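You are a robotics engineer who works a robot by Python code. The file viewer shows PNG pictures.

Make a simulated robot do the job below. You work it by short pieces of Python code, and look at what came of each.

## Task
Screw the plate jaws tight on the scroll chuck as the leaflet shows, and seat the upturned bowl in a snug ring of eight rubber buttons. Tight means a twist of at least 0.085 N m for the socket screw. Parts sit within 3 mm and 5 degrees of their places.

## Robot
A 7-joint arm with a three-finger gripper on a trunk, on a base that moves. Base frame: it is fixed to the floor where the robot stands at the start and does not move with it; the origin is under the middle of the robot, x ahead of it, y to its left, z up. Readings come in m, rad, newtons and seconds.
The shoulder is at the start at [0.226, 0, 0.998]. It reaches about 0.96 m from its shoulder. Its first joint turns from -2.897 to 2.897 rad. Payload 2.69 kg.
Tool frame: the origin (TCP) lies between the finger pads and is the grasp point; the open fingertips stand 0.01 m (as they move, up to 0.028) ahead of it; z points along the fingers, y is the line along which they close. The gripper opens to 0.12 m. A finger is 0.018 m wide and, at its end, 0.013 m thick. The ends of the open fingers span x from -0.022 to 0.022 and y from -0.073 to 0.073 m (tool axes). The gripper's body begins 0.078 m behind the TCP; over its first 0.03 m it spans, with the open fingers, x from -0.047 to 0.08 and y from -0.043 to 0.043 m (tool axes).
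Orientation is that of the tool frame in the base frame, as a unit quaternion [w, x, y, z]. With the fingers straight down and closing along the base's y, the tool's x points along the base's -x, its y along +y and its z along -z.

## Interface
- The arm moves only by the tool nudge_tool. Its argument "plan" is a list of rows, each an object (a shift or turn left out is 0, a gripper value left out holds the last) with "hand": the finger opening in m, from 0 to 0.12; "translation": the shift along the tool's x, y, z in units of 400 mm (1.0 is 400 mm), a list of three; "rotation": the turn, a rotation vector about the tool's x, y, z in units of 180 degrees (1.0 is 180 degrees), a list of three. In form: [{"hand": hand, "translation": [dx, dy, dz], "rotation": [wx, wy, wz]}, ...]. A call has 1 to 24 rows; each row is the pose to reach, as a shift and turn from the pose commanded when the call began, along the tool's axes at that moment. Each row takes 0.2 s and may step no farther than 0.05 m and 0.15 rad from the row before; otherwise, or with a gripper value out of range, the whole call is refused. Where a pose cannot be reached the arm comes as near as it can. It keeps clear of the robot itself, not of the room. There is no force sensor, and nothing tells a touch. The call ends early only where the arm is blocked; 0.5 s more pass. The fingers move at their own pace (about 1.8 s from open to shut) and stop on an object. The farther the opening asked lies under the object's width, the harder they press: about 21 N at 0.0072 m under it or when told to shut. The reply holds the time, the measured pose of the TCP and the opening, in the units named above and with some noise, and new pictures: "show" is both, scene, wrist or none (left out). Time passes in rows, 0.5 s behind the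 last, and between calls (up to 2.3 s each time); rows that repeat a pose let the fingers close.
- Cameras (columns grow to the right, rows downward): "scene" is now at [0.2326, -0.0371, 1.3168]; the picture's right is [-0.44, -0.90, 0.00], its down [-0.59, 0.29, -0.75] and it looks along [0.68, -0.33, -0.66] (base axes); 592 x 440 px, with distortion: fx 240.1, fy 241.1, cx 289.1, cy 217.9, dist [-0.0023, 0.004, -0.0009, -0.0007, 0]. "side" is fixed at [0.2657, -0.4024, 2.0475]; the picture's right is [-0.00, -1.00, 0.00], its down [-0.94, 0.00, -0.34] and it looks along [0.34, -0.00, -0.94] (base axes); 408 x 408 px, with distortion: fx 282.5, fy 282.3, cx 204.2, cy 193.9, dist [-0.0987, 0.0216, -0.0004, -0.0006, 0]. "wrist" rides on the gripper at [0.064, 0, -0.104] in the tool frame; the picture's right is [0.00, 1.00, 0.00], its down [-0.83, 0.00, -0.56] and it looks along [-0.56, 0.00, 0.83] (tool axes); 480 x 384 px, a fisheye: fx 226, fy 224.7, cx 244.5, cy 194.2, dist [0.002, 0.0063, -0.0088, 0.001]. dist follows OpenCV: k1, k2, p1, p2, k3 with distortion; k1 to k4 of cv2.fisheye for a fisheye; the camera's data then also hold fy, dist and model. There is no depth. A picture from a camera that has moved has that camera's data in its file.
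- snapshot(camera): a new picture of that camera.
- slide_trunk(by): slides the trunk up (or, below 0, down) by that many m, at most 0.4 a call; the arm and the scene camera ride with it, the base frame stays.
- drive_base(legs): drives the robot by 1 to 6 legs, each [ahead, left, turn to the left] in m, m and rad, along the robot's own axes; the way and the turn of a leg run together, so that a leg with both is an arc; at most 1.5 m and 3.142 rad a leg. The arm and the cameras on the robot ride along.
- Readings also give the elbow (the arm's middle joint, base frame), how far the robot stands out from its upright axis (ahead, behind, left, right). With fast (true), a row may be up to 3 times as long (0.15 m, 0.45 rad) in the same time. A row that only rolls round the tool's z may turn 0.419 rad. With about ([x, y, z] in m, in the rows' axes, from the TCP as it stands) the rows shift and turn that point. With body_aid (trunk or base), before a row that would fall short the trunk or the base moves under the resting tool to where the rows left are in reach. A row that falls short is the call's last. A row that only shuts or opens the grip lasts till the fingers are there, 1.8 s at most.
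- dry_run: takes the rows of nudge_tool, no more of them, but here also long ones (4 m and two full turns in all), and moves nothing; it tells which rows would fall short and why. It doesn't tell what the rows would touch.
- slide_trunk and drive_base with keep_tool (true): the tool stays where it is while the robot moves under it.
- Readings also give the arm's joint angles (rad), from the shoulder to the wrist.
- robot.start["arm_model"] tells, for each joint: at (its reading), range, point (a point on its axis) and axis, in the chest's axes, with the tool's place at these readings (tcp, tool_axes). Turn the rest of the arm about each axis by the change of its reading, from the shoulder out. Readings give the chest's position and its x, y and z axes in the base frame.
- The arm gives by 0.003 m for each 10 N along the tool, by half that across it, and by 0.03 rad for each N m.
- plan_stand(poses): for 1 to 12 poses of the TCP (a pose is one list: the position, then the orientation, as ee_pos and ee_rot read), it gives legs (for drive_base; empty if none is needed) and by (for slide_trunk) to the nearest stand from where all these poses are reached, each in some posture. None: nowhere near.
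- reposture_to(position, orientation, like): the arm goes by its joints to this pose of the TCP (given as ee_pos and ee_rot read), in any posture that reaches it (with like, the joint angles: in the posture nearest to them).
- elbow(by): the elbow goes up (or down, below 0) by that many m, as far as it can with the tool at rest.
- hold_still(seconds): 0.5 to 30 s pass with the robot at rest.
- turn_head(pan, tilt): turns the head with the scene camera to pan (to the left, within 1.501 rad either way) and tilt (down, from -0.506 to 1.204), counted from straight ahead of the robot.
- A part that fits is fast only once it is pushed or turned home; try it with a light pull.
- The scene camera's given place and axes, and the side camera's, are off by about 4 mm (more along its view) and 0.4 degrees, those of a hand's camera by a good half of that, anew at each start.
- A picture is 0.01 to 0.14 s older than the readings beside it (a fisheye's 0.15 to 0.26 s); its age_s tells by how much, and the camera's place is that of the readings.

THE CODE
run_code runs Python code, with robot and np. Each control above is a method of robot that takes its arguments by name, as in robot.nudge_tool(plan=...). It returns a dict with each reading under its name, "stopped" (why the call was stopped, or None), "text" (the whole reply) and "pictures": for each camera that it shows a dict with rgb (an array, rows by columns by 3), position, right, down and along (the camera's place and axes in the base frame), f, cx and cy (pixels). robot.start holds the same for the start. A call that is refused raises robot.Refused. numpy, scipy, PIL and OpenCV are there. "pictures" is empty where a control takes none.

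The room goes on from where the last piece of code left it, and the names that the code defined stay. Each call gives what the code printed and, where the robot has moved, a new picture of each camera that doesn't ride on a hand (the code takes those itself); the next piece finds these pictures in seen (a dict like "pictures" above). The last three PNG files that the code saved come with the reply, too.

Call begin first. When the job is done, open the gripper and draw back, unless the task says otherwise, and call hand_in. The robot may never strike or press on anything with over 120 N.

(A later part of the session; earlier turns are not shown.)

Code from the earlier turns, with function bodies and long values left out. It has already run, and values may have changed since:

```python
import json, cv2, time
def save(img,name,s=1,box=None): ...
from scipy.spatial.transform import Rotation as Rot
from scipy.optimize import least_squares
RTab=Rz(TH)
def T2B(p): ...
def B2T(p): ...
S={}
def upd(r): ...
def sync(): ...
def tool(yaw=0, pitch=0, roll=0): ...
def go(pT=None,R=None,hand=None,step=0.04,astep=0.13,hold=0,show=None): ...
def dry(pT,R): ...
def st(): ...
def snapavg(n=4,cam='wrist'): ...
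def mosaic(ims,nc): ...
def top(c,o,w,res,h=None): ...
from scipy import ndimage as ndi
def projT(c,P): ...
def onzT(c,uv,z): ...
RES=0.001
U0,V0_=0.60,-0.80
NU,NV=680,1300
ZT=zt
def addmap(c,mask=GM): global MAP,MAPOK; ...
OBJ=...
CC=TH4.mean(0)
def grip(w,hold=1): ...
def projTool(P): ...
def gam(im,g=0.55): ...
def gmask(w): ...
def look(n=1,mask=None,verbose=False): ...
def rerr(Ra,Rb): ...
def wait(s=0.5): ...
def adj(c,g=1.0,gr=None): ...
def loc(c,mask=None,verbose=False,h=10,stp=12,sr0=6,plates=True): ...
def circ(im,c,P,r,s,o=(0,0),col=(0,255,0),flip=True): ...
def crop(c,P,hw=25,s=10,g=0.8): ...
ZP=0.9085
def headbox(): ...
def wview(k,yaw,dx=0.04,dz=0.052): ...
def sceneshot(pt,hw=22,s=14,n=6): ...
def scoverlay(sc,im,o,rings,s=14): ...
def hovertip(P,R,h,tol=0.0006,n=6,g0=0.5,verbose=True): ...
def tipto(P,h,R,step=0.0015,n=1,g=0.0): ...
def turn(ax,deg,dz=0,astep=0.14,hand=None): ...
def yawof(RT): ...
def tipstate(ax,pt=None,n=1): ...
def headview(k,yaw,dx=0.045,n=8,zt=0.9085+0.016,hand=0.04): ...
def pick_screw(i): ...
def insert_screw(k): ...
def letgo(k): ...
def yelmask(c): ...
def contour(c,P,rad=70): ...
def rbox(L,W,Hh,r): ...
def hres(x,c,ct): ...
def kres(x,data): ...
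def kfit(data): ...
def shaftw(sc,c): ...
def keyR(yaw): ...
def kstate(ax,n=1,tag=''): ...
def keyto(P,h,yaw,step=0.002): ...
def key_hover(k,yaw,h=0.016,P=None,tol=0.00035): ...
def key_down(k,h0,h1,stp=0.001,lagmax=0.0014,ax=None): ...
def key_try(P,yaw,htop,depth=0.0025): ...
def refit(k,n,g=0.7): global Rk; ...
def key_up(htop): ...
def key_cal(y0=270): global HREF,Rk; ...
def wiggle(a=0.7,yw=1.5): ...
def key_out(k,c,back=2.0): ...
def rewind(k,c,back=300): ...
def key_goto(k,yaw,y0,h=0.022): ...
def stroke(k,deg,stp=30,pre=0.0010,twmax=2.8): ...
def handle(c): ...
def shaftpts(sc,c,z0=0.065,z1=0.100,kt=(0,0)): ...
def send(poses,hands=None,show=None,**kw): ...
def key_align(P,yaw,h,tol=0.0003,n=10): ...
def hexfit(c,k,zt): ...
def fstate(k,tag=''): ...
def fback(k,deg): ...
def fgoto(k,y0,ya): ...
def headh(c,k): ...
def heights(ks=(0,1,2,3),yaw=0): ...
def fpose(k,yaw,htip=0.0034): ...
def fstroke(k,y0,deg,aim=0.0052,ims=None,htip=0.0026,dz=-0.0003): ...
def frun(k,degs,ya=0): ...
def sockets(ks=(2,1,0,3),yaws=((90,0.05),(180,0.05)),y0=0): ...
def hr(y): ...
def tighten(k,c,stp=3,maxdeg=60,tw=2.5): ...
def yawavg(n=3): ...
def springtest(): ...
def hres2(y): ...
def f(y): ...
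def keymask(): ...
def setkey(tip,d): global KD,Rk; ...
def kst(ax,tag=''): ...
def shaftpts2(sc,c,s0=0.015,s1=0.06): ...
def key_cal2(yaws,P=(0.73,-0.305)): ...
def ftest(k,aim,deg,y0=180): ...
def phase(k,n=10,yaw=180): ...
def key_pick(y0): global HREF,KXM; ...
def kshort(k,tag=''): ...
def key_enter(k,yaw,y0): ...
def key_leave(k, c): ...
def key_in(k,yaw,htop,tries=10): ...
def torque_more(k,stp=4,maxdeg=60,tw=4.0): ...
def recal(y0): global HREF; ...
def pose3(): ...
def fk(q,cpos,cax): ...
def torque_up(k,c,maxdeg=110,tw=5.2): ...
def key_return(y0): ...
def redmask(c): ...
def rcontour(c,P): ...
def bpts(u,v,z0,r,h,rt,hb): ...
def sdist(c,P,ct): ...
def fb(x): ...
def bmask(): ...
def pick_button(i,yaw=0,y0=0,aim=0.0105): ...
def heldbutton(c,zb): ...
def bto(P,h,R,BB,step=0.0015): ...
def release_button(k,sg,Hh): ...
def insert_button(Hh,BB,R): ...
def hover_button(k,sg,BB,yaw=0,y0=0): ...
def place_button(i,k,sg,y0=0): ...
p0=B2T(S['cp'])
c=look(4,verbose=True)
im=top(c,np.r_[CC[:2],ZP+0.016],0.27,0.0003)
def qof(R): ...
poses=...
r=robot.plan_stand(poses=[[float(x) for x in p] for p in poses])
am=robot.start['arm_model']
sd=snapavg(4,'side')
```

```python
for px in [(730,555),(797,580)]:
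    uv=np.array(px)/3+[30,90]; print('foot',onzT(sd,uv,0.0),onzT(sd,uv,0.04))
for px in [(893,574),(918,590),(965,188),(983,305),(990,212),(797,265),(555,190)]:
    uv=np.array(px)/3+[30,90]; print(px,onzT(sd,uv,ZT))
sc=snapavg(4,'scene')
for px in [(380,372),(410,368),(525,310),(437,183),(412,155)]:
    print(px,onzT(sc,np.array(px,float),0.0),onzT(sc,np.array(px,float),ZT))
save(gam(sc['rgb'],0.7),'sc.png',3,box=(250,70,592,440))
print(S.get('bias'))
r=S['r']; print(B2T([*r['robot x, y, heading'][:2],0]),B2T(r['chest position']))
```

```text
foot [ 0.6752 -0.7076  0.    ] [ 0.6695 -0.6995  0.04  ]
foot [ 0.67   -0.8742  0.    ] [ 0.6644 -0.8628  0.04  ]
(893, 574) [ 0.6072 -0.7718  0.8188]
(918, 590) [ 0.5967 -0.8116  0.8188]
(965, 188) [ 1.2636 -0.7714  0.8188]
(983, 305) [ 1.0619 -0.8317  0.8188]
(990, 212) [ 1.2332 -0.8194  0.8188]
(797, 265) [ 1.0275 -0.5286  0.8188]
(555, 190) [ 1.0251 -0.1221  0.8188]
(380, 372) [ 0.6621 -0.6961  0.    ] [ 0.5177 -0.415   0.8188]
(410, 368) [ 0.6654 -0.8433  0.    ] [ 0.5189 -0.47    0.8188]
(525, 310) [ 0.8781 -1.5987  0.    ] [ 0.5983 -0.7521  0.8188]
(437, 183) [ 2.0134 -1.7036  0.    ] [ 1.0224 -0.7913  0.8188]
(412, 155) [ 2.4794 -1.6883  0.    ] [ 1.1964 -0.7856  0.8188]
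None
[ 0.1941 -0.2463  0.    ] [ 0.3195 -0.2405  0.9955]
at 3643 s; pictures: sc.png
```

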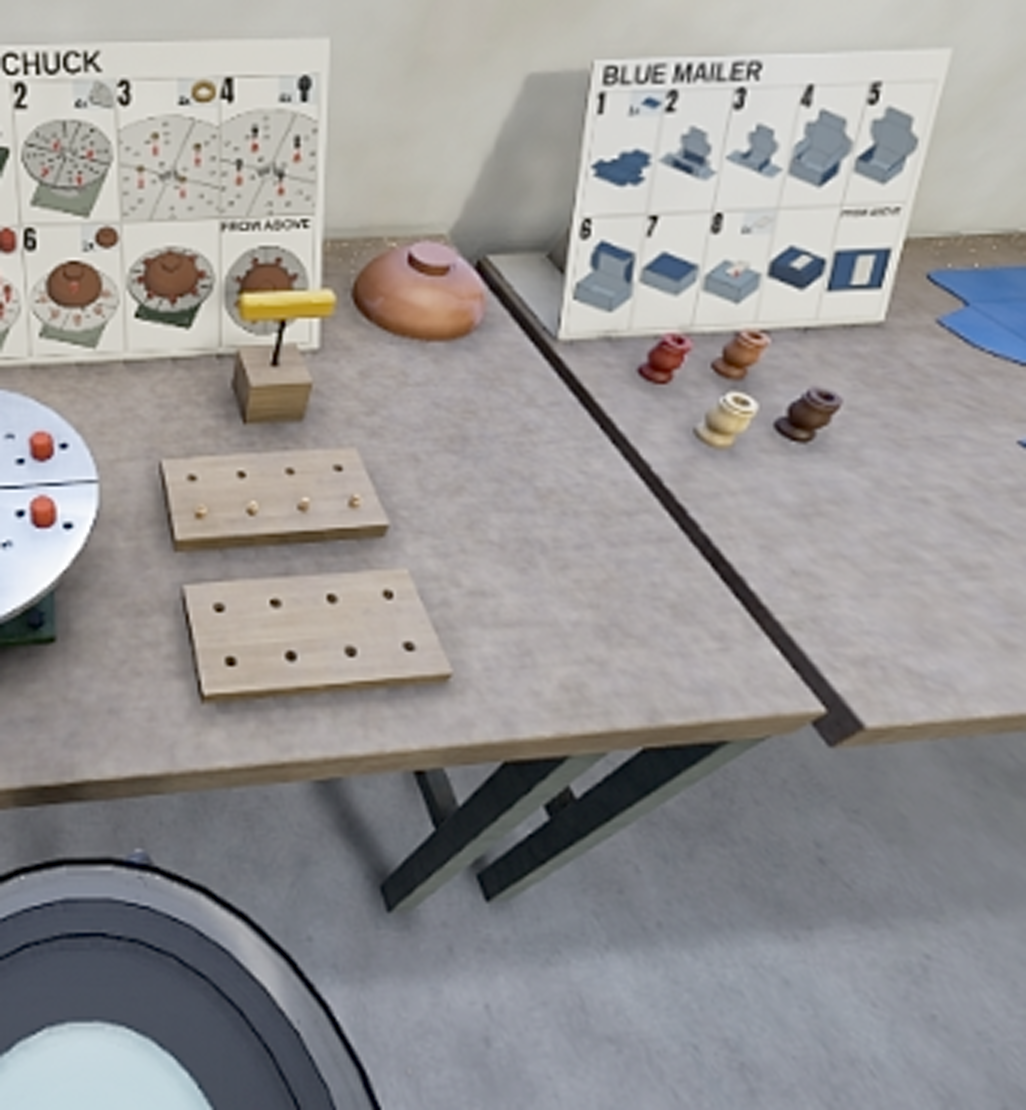

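```python
r=upd(robot.drive_base(legs=[[0,-0.30,0],[0.068,0,0]])); print(r['text']); sync()
print(B2T([*r['robot x, y, heading'][:2],0]),B2T(S['p']))
wait(0.7); c=snapavg(3); m=gmask(S['w']); cc=loc(c,m,True,sr0=14,plates=False); print(cc['T'],B2T(S['p']))
```

```text
t: 3646.7
ee_pos: [0.6492, -0.7062, 1.051]
ee_rot: [0.001, 0.167, 0.986, 0.001]
gripper_width: 0.0271
joint angles: [-1.318, 1.955, 1.005, 1.929, 0.983, 1.913, 2.327]
elbow: [0.4885, -0.4125, 1.1461]
trunk travel left (down, up): [-0.572, 0.041]
robot x, y, heading: [0.0685, -0.5984, -0.328]
stands out: [0.635, 0.306, 0.382, 0.306]
chest position: [0.1898, -0.6405, 0.9943]
chest axes: [[0.9484, -0.317, -0.0001], [0.317, 0.9484, 0.0], [0.0001, 0.0, 1.0]]
head pan, tilt: [-0.099, 0.798]
[ 0.2638 -0.5414  0.    ] [ 0.8473 -0.4497  1.051 ]
loc n 439 0 mad 0.057 d [-0.3264  0.6106 -0.0198] [ 0.0754 -0.038   0.0228] sig [0.0523 0.0502 0.0185]
[ 0.8474 -0.4491  1.0502] [ 0.8477 -0.4498  1.0509]
at 3647 s; pictures: scene, side
```

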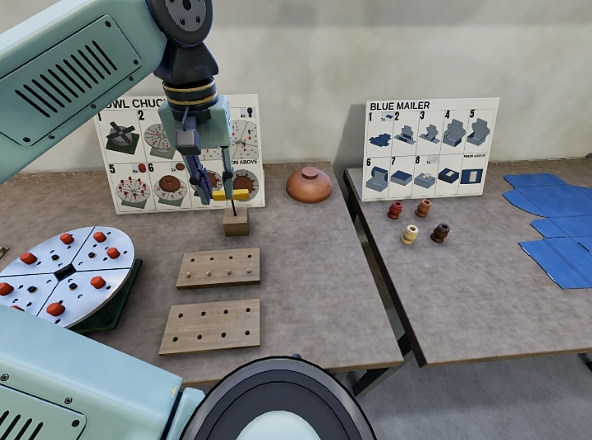

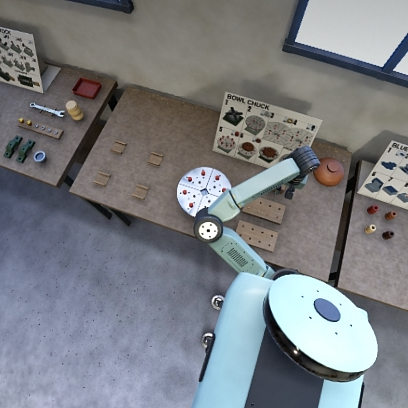

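```python
adj(cc)
for p in ([1.13,-0.669,0.88],[1.13,-0.669,0.97],[0.784,-0.149,0.98]): dry(p,tool(0))
go([0.87,-0.669,1.04],tool(0),step=0.03); grip(0.12,2)
VB=[]
for p in ([0.95,-0.669,1.0],[1.02,-0.669,0.98]):
    go(p,step=0.025); wait(0.7); c=look(4,verbose=True); VB.append(c); print(S['q'],B2T(S['r']['elbow']))
save(mosaic([gam(c['rgb'][::-1,::-1],0.8) for c in VB],2),'w.png',1.5)
```

```text
every row is in reach
every row is in reach
would fall short: row 1 (row 1: joint 6, 7 at its end (1 is at the shoulder); short by 0.044 m and 0.0 rad; another posture of the arm reaches the last pose; with body_aid the robot looks for a place from which the rows are in reach)
loc n 218 0 mad 0.081 d [-0.6751  1.0984  0.6596] [-0.0121 -0.0864 -0.0424] sig [0.13   0.0877 0.0736]
[-0.639  1.983  1.295  1.679  1.122  1.777  2.016] [ 0.7724 -0.3661  1.1484]
loc n 142 0 mad 0.091 d [ 0.5057  0.9399 -0.6438] [-0.1029  0.3242  0.0931] sig [0.1898 0.1221 0.1246]
[-0.524  1.951  1.407  1.449  1.206  1.768  2.169] [ 0.7945 -0.3997  1.1347]
at 3655 s; pictures: scene, side, w.png
```

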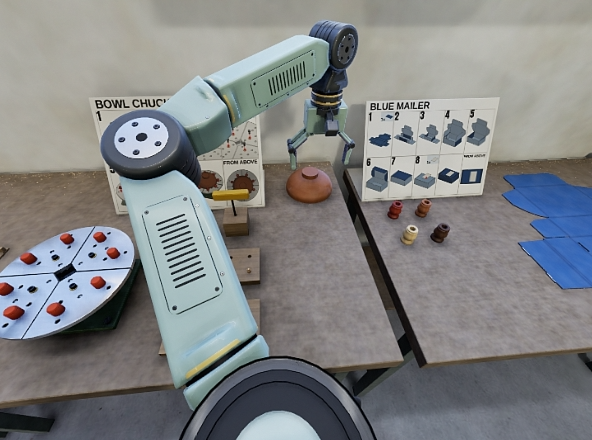

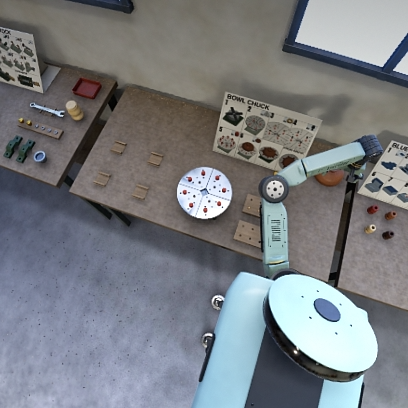

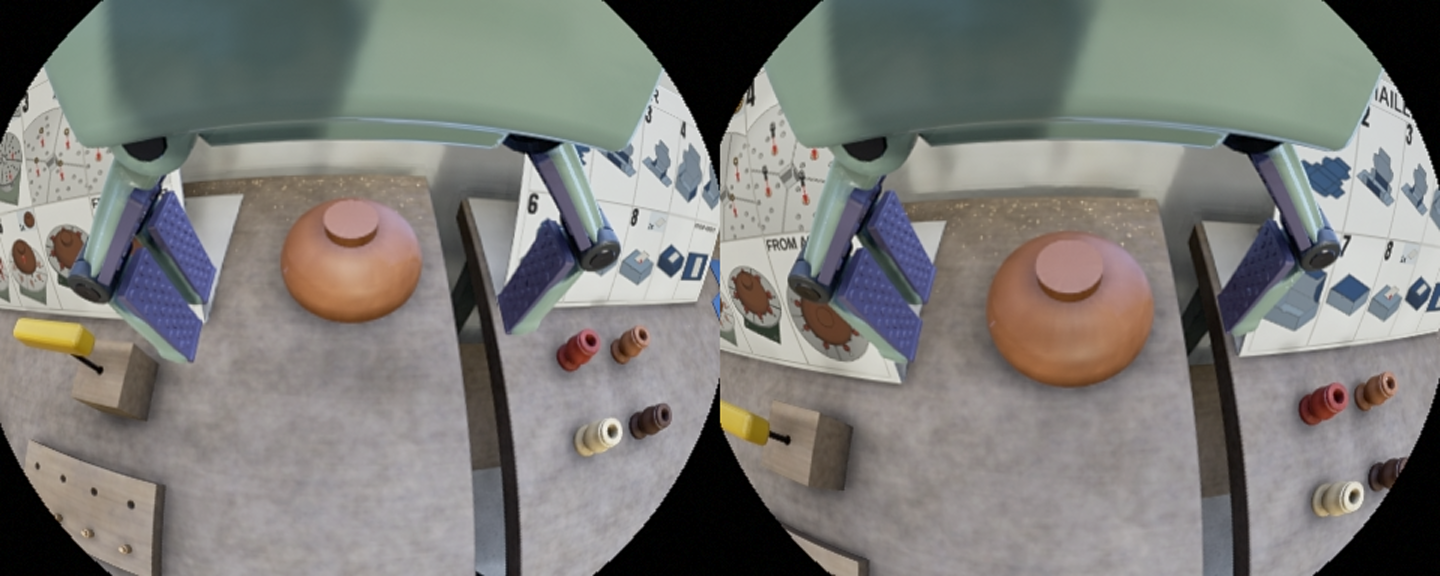

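```python
for p,R in (([0.97,-0.669,0.92],tool(0)),([0.97,-0.669,0.905],tool(0,25)),([1.0,-0.669,0.95],tool(0)),([1.08,-0.669,0.95],tool(0)),([1.13,-0.669,0.945],tool(0))):
    go(p,R,step=0.025); wait(0.7); c=look(4,verbose=True); VB.append(c); print(S['q'],B2T(S['r']['elbow']))
save(mosaic([crop(c,[1.13,-0.669,0.84],80,3,0.8)[0] for c in VB[1:]],3),'w.png')
```

```text
loc n 149 0 mad 0.153 d [ 0.1845  0.1825 -0.1278] [-0.0234 -0.0666  0.0309] sig [0.097  0.0572 0.0815]
[-0.63   1.887  1.422  1.728  1.234  1.662  2.025] [ 0.7873 -0.3596  1.1127]
loc n 105 0 mad 0.231 d [ 0.1211  0.591  -0.901 ] [ 0.0868 -0.0636  0.1011] sig [0.0854 0.0601 0.1073]
[-0.759  1.881  1.398  2.096  1.642  1.464  1.772] [ 0.76   -0.3245  1.1116]
loc n 143 0 mad 0.111 d [-0.273   0.8774  0.5126] [-0.0098 -0.0807  0.0743] sig [0.1321 0.096  0.1079]
[-0.569  1.887  1.388  1.576  1.251  1.742  2.098] [ 0.795  -0.3804  1.1143]
loc n 56 0 mad 0.100 d [ 0.1691  0.265  -0.0659] [-0.0392  0.1301  0.0232] sig [0.2389 0.1326 0.2663]
[-0.403  1.873  1.461  1.215  1.323  1.772  2.309] [ 0.821  -0.4327  1.107 ]
loc n 11 0 mad 0.132 d [-1.403   0.7673 -1.3907] [-0.0431 -0.0216  0.2201] sig [0.3434 0.3162 0.6445]
[-0.267  1.854  1.513  0.93   1.375  1.782  2.47 ] [ 0.8334 -0.4763  1.0954]
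at 3665 s; pictures: scene, side, w.png
```

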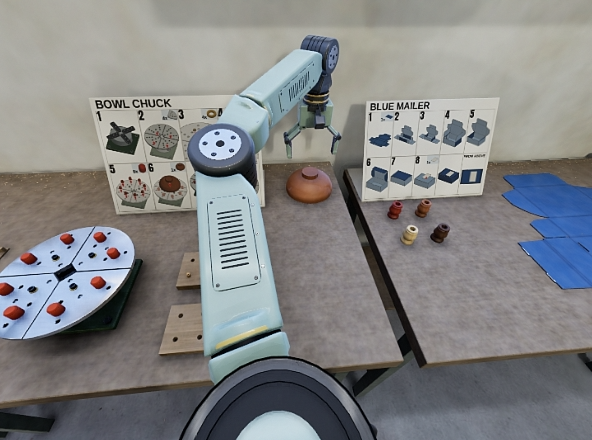

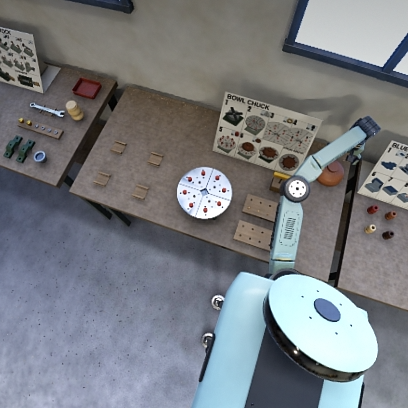

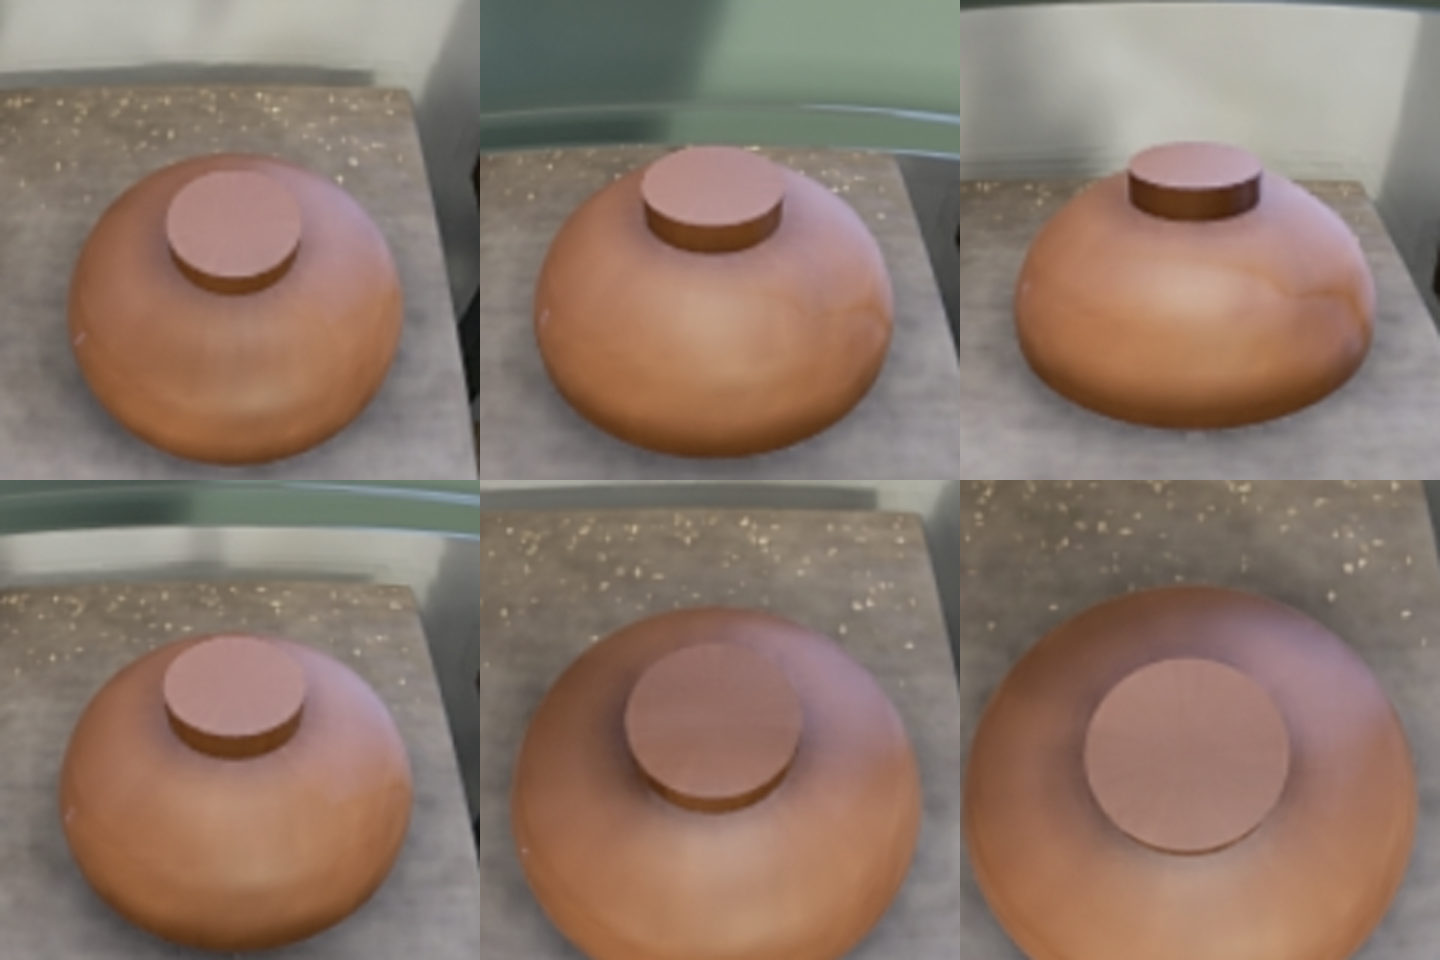

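```python
def chroma(c):
    p=c['rgb'].astype(float); return (p[...,0]-p[...,1])
def bowl_ct(c,P,m=None,stp=8):
    p=c['rgb'].astype(float); q=(p[...,0]-p[...,1])/(p[...,0]+20)
    qq=cv2.resize(q.astype(np.float32),None,fx=4,fy=4,interpolation=cv2.INTER_CUBIC); lab,n=ndi.label(ndi.binary_opening(qq>0.135,iterations=4)); uv=(projT(c,P)+.5)*4-.5; l=lab[int(uv[1]),int(uv[0])]
    ct=max(cv2.findContours(ndi.binary_fill_holes(lab==l).astype(np.uint8),cv2.RETR_EXTERNAL,cv2.CHAIN_APPROX_NONE)[0],key=len)[:,0].astype(float)
    ct=np.c_[ndi.gaussian_filter1d(ct[:,0],6,mode='wrap'),ndi.gaussian_filter1d(ct[:,1],6,mode='wrap')]; tg=np.roll(ct,-6,0)-np.roll(ct,6,0); tg/=np.linalg.norm(tg,axis=1)[:,None]
    nn=np.c_[tg[:,1],-tg[:,0]]; nn*=np.sign(((ct-ct.mean(0))*nn).sum()); ct=((ct+.5)/4-.5)[::stp]; nn=nn[::stp]
    # refine: half way between the inner and outer colour
    ts=np.arange(-3,3.01,0.25); X=ct[:,None]+ts[None,:,None]*nn[:,None]
    V=np.stack([ndi.map_coordinates(p[...,k],[X[...,1],X[...,0]],order=3) for k in range(3)],-1)
    d=V[:,-4:].mean(1)-V[:,:4].mean(1); L=np.linalg.norm(d,axis=1); g=np.gradient((V*d[:,None]).sum(-1)/L[:,None],axis=1)
    g=np.clip(g-0.4*g.max(1)[:,None],0,None); off=(g*ts).sum(1)/g.sum(1); ct=ct+off[:,None]*nn; ok=(L>20)&(np.abs(off)<2)
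    if m is not None: ok&=m[np.clip(np.round(ct[:,1]).astype(int),0,383),np.clip(np.round(ct[:,0]).astype(int),0,479)]>0
    return ct[ok]
anb=np.linspace(0,2*np.pi,120,endpoint=False)
def prof(R0,H,n,m):
    z=np.linspace(0,1,24)**1.3*0.97*H; return np.c_[R0*(1-(z/H)**n)**(1/m),z]
def revpts(pr): return np.concatenate([np.c_[r*np.cos(anb),r*np.sin(anb),np.full(len(anb),z)] for r,z in pr])
CT=[bowl_ct(c,[1.10,-0.669,0.85],gmask(c['w'])) for c in VB]
CT2=[]
for c,ct in zip(VB,CT):
    kn=revpts([(0.032,0.04),(0.032,0.07)])+[1.13,-0.669,ZT]; CT2.append(ct[(sdist(c,kn,ct)<0)])
def fb(x): 
    P=revpts(prof(*x[2:6]))+[x[0],x[1],ZT]; return np.concatenate([sdist(c,P,ct) for c,ct in zip(VB[:6],CT2)])
def njac(f,h): return lambda y:np.stack([(f(y+d)-f(y-d))/(2*d.sum()) for d in np.diag(h)],1)
h=np.array([1e-4]*4+[0.02,0.02]); s=least_squares(fb,[1.13,-0.669,0.074,0.055,2,2],x_scale=h*10,jac=njac(fb,h),loss='soft_l1',f_scale=0.3); print(s.x.round(5),np.median(np.abs(s.fun))); XB=s.x
ims=[]
for c,ct in list(zip(VB,CT2))[1:]:
    im,o=crop(c,[1.115,-0.669,0.84],80,3,0.8); P=revpts(prof(*XB[2:6]))+[XB[0],XB[1],ZT]; hl=cv2.convexHull(projT(c,P).astype(np.float32))[:,0]; r_=sdist(c,P,ct); print(np.round([r_.mean(),r_.std()],2))
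    for q in ct: cv2.circle(im,tuple(np.round(((np.array([479,383])-q-o+.5)*3-.5)).astype(int)),1,(0,0,255),-1)
    cv2.polylines(im,[np.round(((np.array([479,383])-hl-o+.5)*3-.5)*16).astype(np.int32)],True,(0,255,0),1,cv2.LINE_AA,4); ims.append(im)
save(mosaic(ims,3),'w.png')
```

```text
code213:18: RuntimeWarning: divide by zero encountered in power
  z=np.linspace(0,1,24)**1.3*0.97*H; return np.c_[R0*(1-(z/H)**n)**(1/m),z]
code213:18: RuntimeWarning: invalid value encountered in power
  z=np.linspace(0,1,24)**1.3*0.97*H; return np.c_[R0*(1-(z/H)**n)**(1/m),z]
code213:19: RuntimeWarning: invalid value encountered in multiply
  def revpts(pr): return np.concatenate([np.c_[r*np.cos(anb),r*np.sin(anb),np.full(len(anb),z)] for r,z in pr])
code16:6: RuntimeWarning: invalid value encountered in matmul
  def projT(c,P): return proj(c,np.array(P,float)@RTab.T)
[ 1.1092 -0.6662  0.0742  0.0717  2.6183  0.9306] 0.2273262200154306
[0.05 0.3 ]
[0.32 1.26]
[0.55 1.34]
[-0.2  0.3]
[-0.02  0.42]
[0.   0.78]
at 3665 s; pictures: w.png
```

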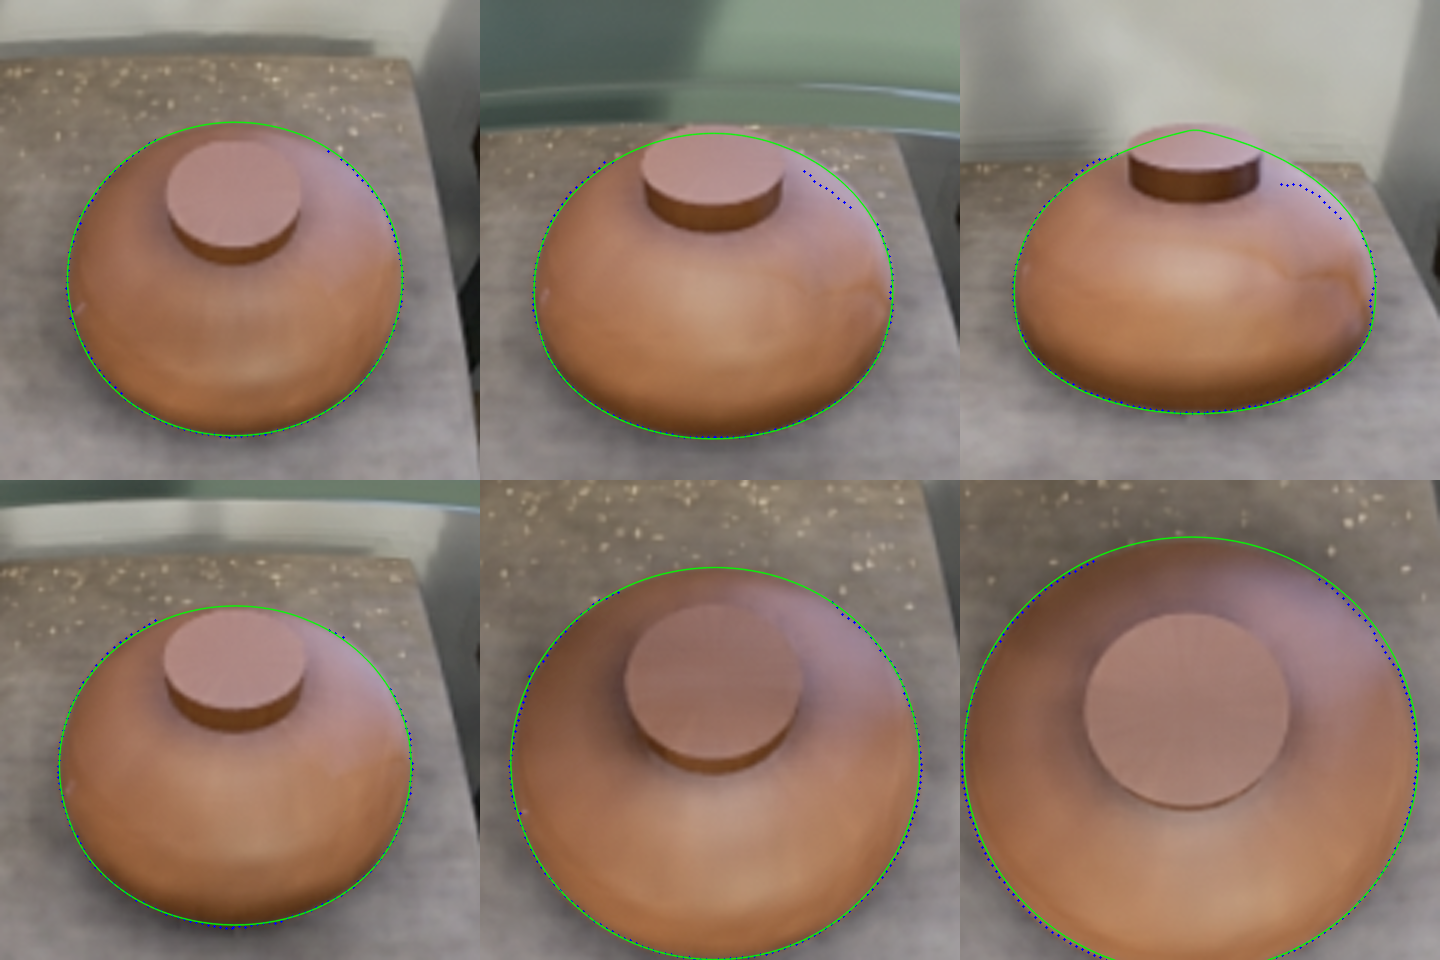

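```python
def coledge(c,uv,nn,sr=2.5):
    p=c['rgb'].astype(float); ts=np.arange(-sr-0.5,sr+0.51,0.25); X=uv[:,None]+ts[None,:,None]*nn[:,None]
    V=np.stack([ndi.map_coordinates(p[...,k],[X[...,1],X[...,0]],order=3) for k in range(3)],-1)
    g=np.linalg.norm(np.gradient(V,0.25,axis=1),axis=-1); g=ndi.gaussian_filter1d(g,1.0,axis=1); i=np.clip(g[:,1:-1].argmax(1)+1,1,len(ts)-2); k=np.arange(len(uv))
    a,b,d=g[k,i-1],g[k,i],g[k,i+1]; off=ts[i]+0.25*np.clip((a-d)/(2*(a-2*b+d)-1e-9),-1,1); return off,b*(np.abs(off)<sr)
def ringn(c,P):
    uv=projT(c,P); t=np.roll(uv,-1,0)-np.roll(uv,1,0); t/=np.linalg.norm(t,axis=1)[:,None]; nn=np.c_[t[:,1],-t[:,0]]; nn*=np.sign(((uv-uv.mean(0))*nn).sum()); return uv,nn
ringp=lambda u,v,r,z:np.c_[u+r*np.cos(anb),v+r*np.sin(anb),np.full(len(anb),z)]
# first guess of the top from two pictures
def raypt(c,px,o): return np.array([479,383])-((np.array(px)+.5)/3-.5+o)
oo=[crop(c,[1.115,-0.669,0.84],80,3,0.8)[1] for c in VB]
for z in (0.88,0.885,0.89,0.895):
    print(z,[onzT(VB[3],raypt(VB[3],p,oo[3]),z)[:2] for p in ((235,169),(169,148),(301,148))],[onzT(VB[6],raypt(VB[6],p,oo[6]),z)[:2] for p in ((227,326),(227,134))])
x=np.array([1.1092,-0.6662,0.024,0.889])
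for it,sr in enumerate((4,2.5,1.5)):
    D=[]
    for c in VB[:6]:
        uv,nn=ringn(c,ringp(*x)); off,st_=coledge(c,uv,nn,sr); ok=st_>8; D.append((uv+off[:,None]*nn,nn,ok))
    f=lambda y:np.concatenate([((projT(c,ringp(*y))-t)*nn).sum(1)[ok] for c,(t,nn,ok) in zip(VB,D)])
    s=least_squares(f,x,x_scale=1e-3,loss='cauchy',f_scale=0.4); x=s.x; print(x.round(5),np.median(np.abs(s.fun)))
XK=x.copy(); y=np.array([x[2],x[3]-0.011]); near=np.cos(anb)<-0.5
for it,sr in enumerate((3,2,1.5)):
    D=[]
    for c in VB[:5]:
        uv,nn=ringn(c,ringp(*x[:2],*y)); off,st_=coledge(c,uv,nn,sr); ok=(st_>8)&near; D.append((uv+off[:,None]*nn,nn,ok))
    f=lambda y:np.concatenate([((projT(c,ringp(*x[:2],*y))-t)*nn).sum(1)[ok] for c,(t,nn,ok) in zip(VB,D)])
    s=least_squares(f,y,x_scale=1e-3,loss='cauchy',f_scale=0.4); y=s.x; print(y.round(5),np.median(np.abs(s.fun)))
ims=[]
for c in VB[1:]:
    im,o=crop(c,np.r_[x[:2],x[3]],40,6,0.8); circ(im,c,np.r_[x[:2],x[3]],x[2],6,o); circ(im,c,np.r_[x[:2],y[1]],y[0],6,o,(0,0,255)); ims.append(im)
save(mosaic(ims,3),'w.png')
```

```text
0.88 [array([ 1.0948, -0.6666]), array([ 1.1162, -0.6409]), array([ 1.1169, -0.6917])] [array([ 1.0839, -0.6659]), array([ 1.1347, -0.6653])]
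0.885 [array([ 1.0828, -0.6667]), array([ 1.103 , -0.6424]), array([ 1.1036, -0.6905])] [array([ 1.0833, -0.666 ]), array([ 1.1327, -0.6654])]
0.89 [array([ 1.0707, -0.6668]), array([ 1.0897, -0.6439]), array([ 1.0904, -0.6893])] [array([ 1.0828, -0.666 ]), array([ 1.1306, -0.6655])]
0.895 [array([ 1.0586, -0.6669]), array([ 1.0765, -0.6454]), array([ 1.0771, -0.688 ])] [array([ 1.0823, -0.6661]), array([ 1.1286, -0.6655])]
[ 1.1085 -0.6663  0.0248  0.8847] 0.21617263053733482
[ 1.1086 -0.6661  0.0249  0.8845] 0.1641380653730242
[ 1.1086 -0.6661  0.0249  0.8845] 0.15996769276896244
[0.0249 0.8716] 0.1195278930803612
[0.0249 0.8716] 0.11019402928432223
[0.0249 0.8716] 0.11252688112797855
at 3665 s; pictures: w.png
```

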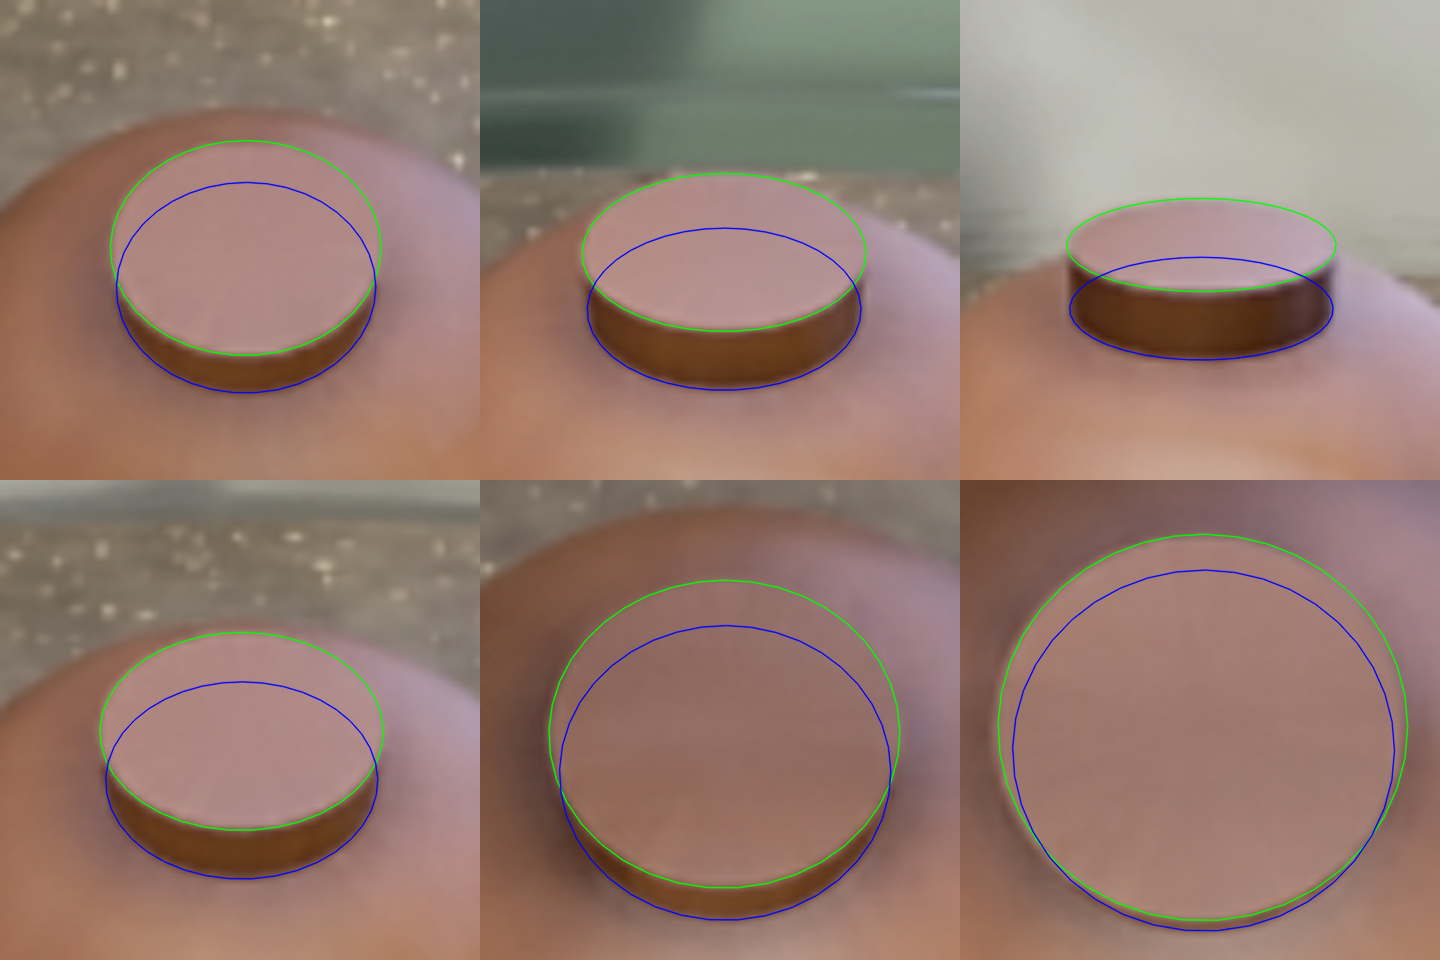

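```python
BW=np.array([1.1088,-0.6661,ZT]); RK=0.0249; HK=0.0657
PRB=prof(*XB[2:6]); PRB=PRB[PRB[:,1]<0.053]; BODY=revpts(PRB); KN=ringp(0,0,RK,HK)
def bowl_xf(x,P): # bowl frame (z up) -> tool frame; x = rim centre in tool, tilts about tool x,y
    return (P*[-1,1,-1]-[0,0,-HK])@Rot.from_rotvec([x[3],x[4],0]).as_matrix().T+[0,0,-HK]+x[:3]
def bowlfit(c,x0,srs=(5,2.5,1.5),m=None,tsig=0.01,t0=(0,0),draw=True):
    m=gmask(c['w']) if m is None else m; x=np.array(x0,float)
    inm=lambda uv:(m[np.clip(np.round(uv[:,1]).astype(int),0,383),np.clip(np.round(uv[:,0]).astype(int),0,479)]>0)
    for sr in srs:
        uvb=projTool(bowl_xf(x,BODY)).reshape(len(PRB),len(anb),2); ce=uvb[0].mean(0)
        hl=cv2.convexHull(uvb.reshape(-1,2).astype(np.float32),returnPoints=False)[:,0]; G=BODY[hl]; ug=uvb.reshape(-1,2)[hl]
        t=np.roll(ug,-1,0)-np.roll(ug,1,0); t/=np.linalg.norm(t,axis=1)[:,None]; ng=np.c_[t[:,1],-t[:,0]]; ng*=np.sign(((ug-ce)*ng).sum())
        uk=projTool(bowl_xf(x,KN)); t=np.roll(uk,-1,0)-np.roll(uk,1,0); t/=np.linalg.norm(t,axis=1)[:,None]; nk=np.c_[t[:,1],-t[:,0]]; nk*=np.sign(((uk-uk.mean(0))*nk).sum())
        P=np.r_[G,KN]; uv=np.r_[ug,uk]; nn=np.r_[ng,nk]; off,st_=coledge(c,uv,nn,sr); ok=(st_>7)&inm(uv); tg=uv+off[:,None]*nn
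        f=lambda y:np.r_[((projTool(bowl_xf(y,P))-tg)*nn).sum(1)[ok],(y[3:]-t0)/tsig*0.5]
        s=least_squares(f,x,x_scale=[1e-3]*3+[0.01]*2,loss='cauchy',f_scale=0.5); x=s.x
    im=None
    if draw:
        im=gam(cv2.resize(c['rgb'][::-1,::-1],None,fx=3,fy=3,interpolation=cv2.INTER_CUBIC),0.8).copy(); F=lambda q:(np.array([479,383])-q+.5)*3-.5
        for Q in (G,KN): cv2.polylines(im,[np.round(F(projTool(bowl_xf(x,Q)))*16).astype(np.int32)],True,(0,255,0),1,cv2.LINE_AA,4)
        for q in tg[ok]: cv2.circle(im,tuple(np.round(F(q)).astype(int)),1,(0,0,255),-1)
        im=im[330:1100,280:1160]
    return x,np.median(np.abs(s.fun)),ok.sum(),im
def bowl_in_tool(T,TR): return TR.T@(BW-T)
go([BW[0],BW[1],0.945],tool(0),hand=0.075); grip(0.075,2); go([BW[0],BW[1],0.925],step=0.01); wait(0.7); c=look(4,verbose=True)
x0=np.r_[bowl_in_tool(c['T'],c['TR']),0,0]; x,md,n,im=bowlfit(c,x0); print(x0.round(4),x.round(4),md,n,rerr(c['TR'],RTab.T@tool(0)),rerr(S['R'],tool(0))); save(im,'w.png')
```

```text
loc n 22 0 mad 0.114 d [-0.9548 -0.2565 -0.2825] [-0.0986  0.0534  0.1145] sig [0.2396 0.2238 0.4642]
[-0.0008 -0.0007  0.1052  0.      0.    ] [-0.0002 -0.0004  0.1045  0.004  -0.0077] 0.1219986922414983 212 [ 0.0106  0.2577 -0.1414] [ 0.2647  0.1872 -0.2472]
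at 3668 s; pictures: scene, side, w.png
```

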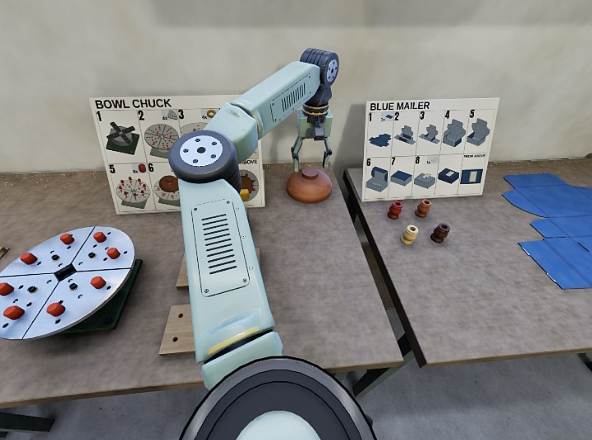

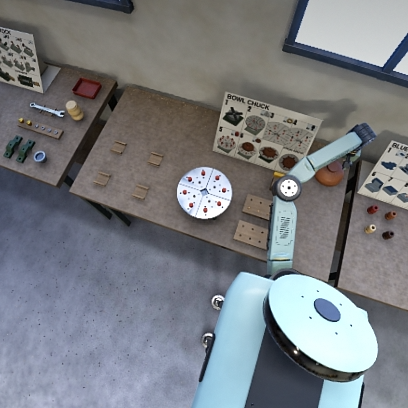

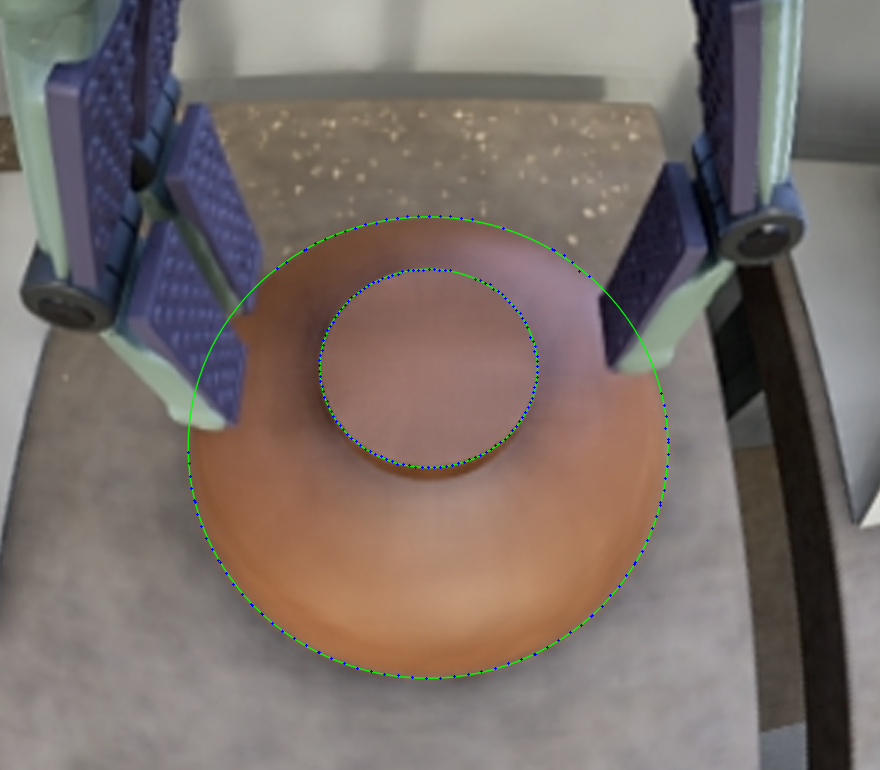

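```python
grip(0.062,2); go(B2T(S['cp'])-[0,0,0.013],step=0.007); wait(0.6); c=snapavg(3); x,md,n,im=bowlfit(c,x-[0,0,0.013,0,0]); print(x.round(4),md,n)
d=np.array([-x[0],x[1]-0.0002,-(x[2]-0.083)]); print(d); go(B2T(S['cp'])+d,step=0.004); wait(0.6); c=snapavg(4); x,md,n,im=bowlfit(c,[0,0,0.083,x[3],x[4]]); print(x.round(4),md,n,S['w'],B2T(S['p']),rerr(S['R'],tool(0))); save(im,'w.png'); cpre=c; xpre=x.copy()
sc,im2,o=sceneshot((0,0,0.04),30,12); save(im2,'s.png')
```

```text
[ 0.0009 -0.0013  0.0921  0.0033 -0.0067] 0.13789043343987534 206
[-0.0009 -0.0015 -0.0091]
[-0.0002  0.0013  0.0822  0.0034 -0.0077] 0.1539386094686829 202 0.0618 [ 1.1084 -0.6686  0.9019] [ 0.2647  0.1872 -0.2472]
at 3672 s; pictures: scene, side, w.png, s.png
```

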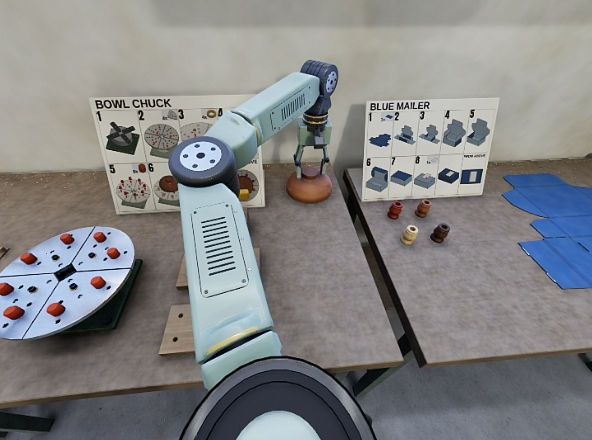

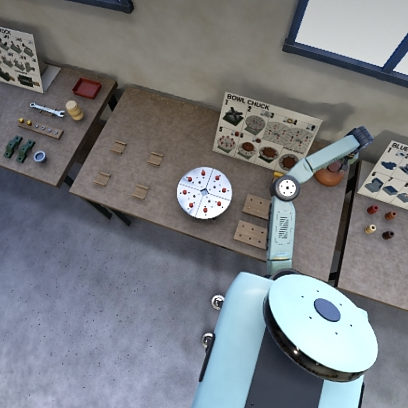

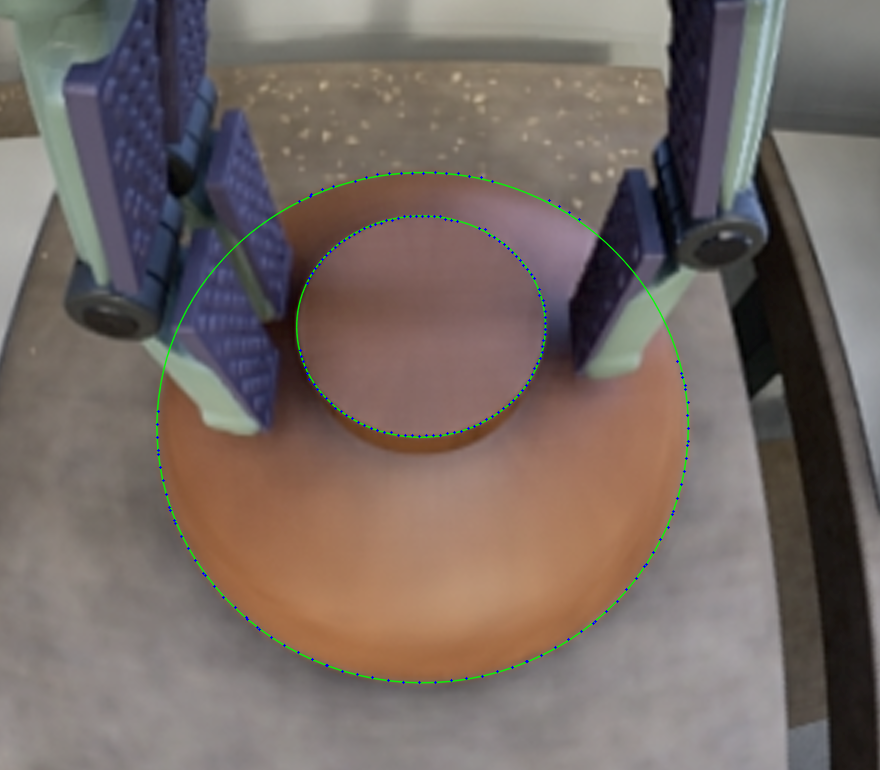

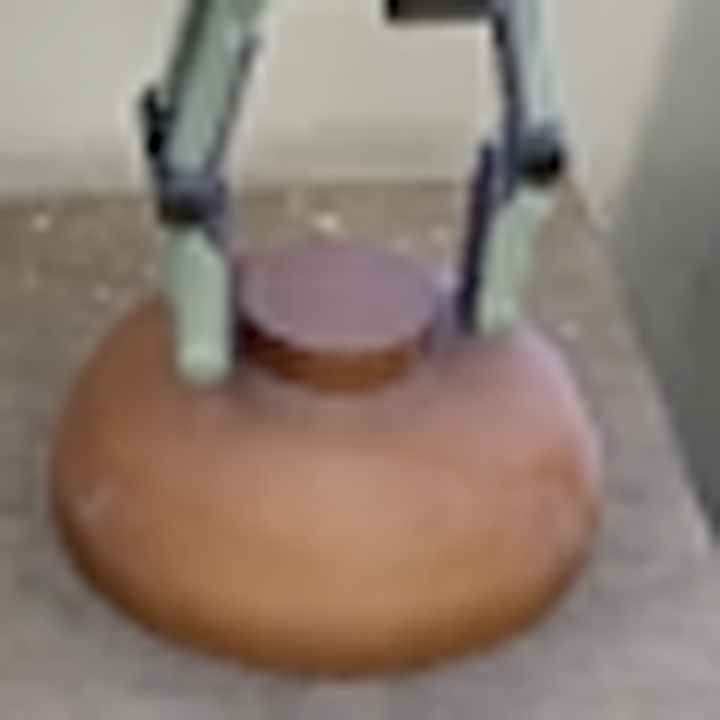

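```python
go(B2T(S['cp'])+[0,0.001,0.0004]); wait(0.5)
for w in (0.054,0.050,0.046,0.040): grip(w,2); print(w,S['w'])
wait(0.5); c=snapavg(4); x,md,n,im=bowlfit(c,xpre); print('gripped',x.round(4),md,n,S['w']); xg=x.copy(); cg=c
p=B2T(S['cp']); go(p+[0,0,0.005],step=0.002); wait(0.6); c=snapavg(4); x,md,n,im=bowlfit(c,xg); print('5mm',x.round(4),md,n,S['w'])
if abs(x[2]-xg[2])<0.0015:
    go(p+[0,0,0.02],step=0.004); wait(1.0); c=snapavg(4); x,md,n,im=bowlfit(c,x); print('20mm',x.round(4),md,n,S['w'])
save(im,'w.png'); sc,im2,o=sceneshot((0,0,0.04),30,12); save(im2,'s.png')
```

```text
0.054 0.0539
0.05 0.0496
0.046 0.0496
0.04 0.0496
gripped [-0.0006  0.0004  0.0827  0.0025 -0.0071] 0.11413592581005391 161 0.0496
5mm [-0.0006  0.0004  0.0827  0.0032 -0.0066] 0.14056750320165506 163 0.0496
20mm [-0.0006  0.0004  0.0828  0.0036 -0.0073] 0.1408831513325944 161 0.0496
at 3680 s; pictures: scene, side, w.png, s.png
```

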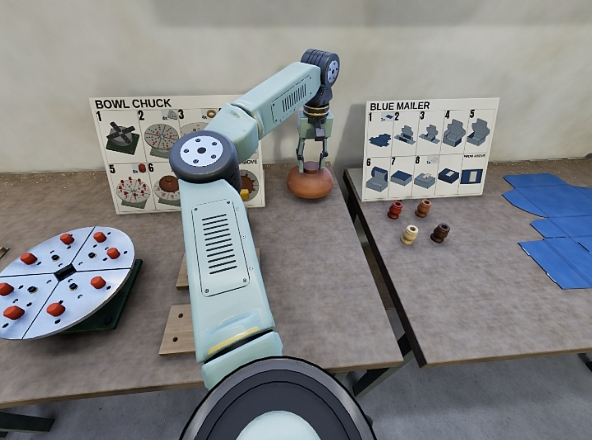

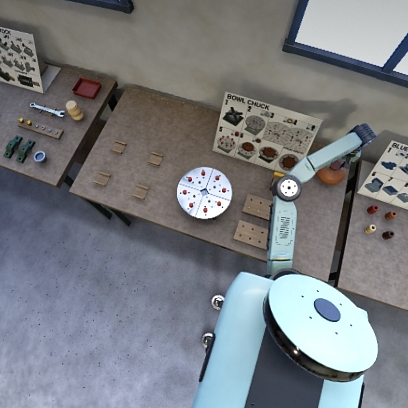

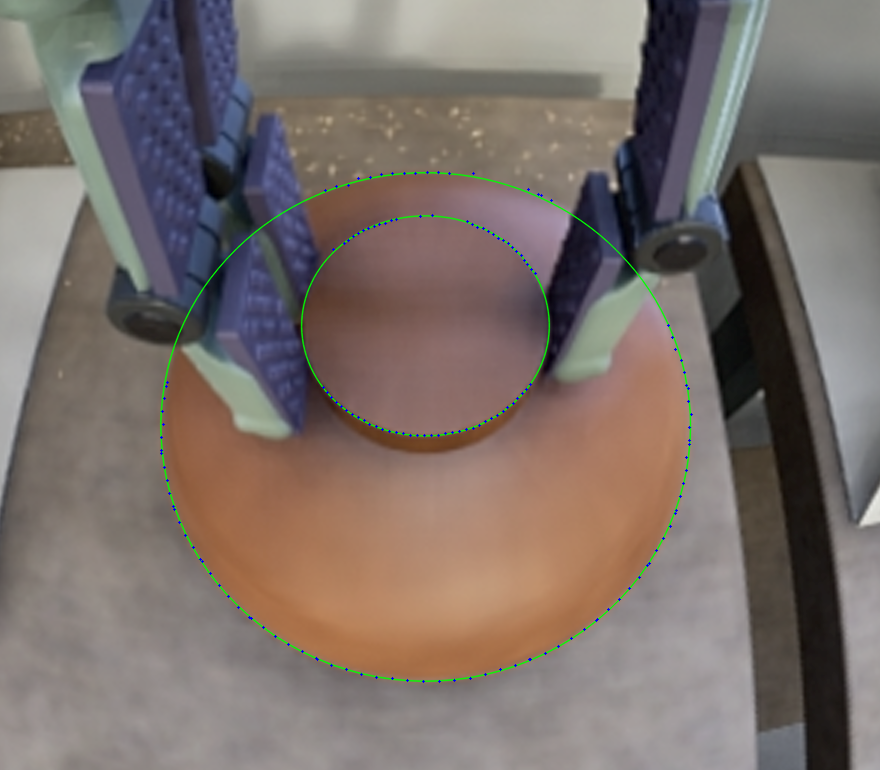

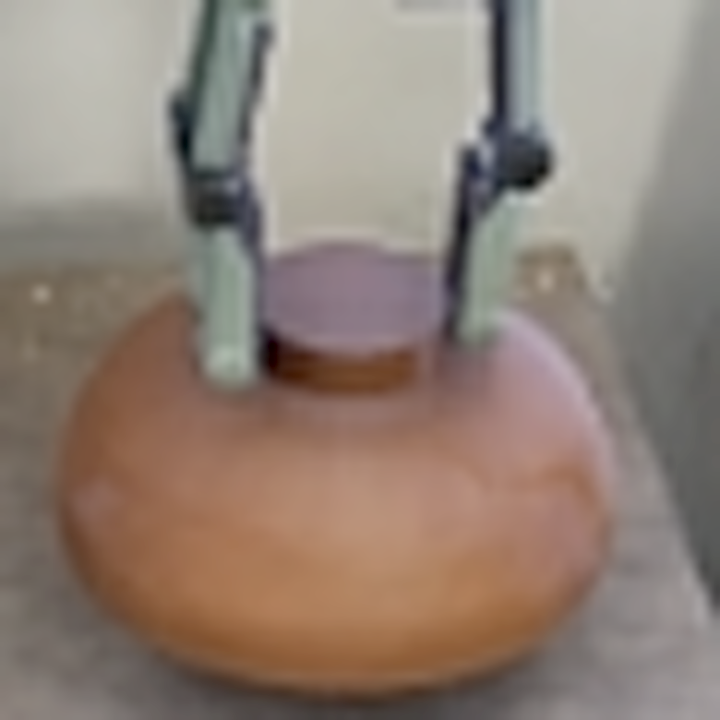

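```python
XH=x.copy()
def bwmask(x=None):
    x=XH if x is None else x
    m=np.ones((384,480),np.uint8); cv2.fillConvexPoly(m,cv2.convexHull(np.round(projTool(bowl_xf(x,np.r_[BODY*[1.04,1.04,1],KN]))).astype(np.int32)),0); return m
go([1.09,-0.666,0.93],step=0.008); go([0.83,-0.64,0.93],step=0.016); go([0.80,-0.63,0.93],step=0.008); wait(0.7)
c=look(4,mask=bwmask(),verbose=True); x,md,n,im=bowlfit(c,XH); print(x.round(4),md,n,S['w'],c['T'],S['q']); save(im,'w.png')
```

```text
loc n 62 0 mad 0.092 d [0.661  0.1211 0.2735] [0.0007 0.032  0.0987] sig [0.085  0.0937 0.0802]
[-0.0007  0.0004  0.0828  0.0027 -0.0104] 0.16573108066565628 178 0.0496 [ 0.8006 -0.6295  0.9296] [-0.923  1.859  1.159  2.279  1.08   1.681  1.719]
at 3686 s; pictures: scene, side, w.png
```

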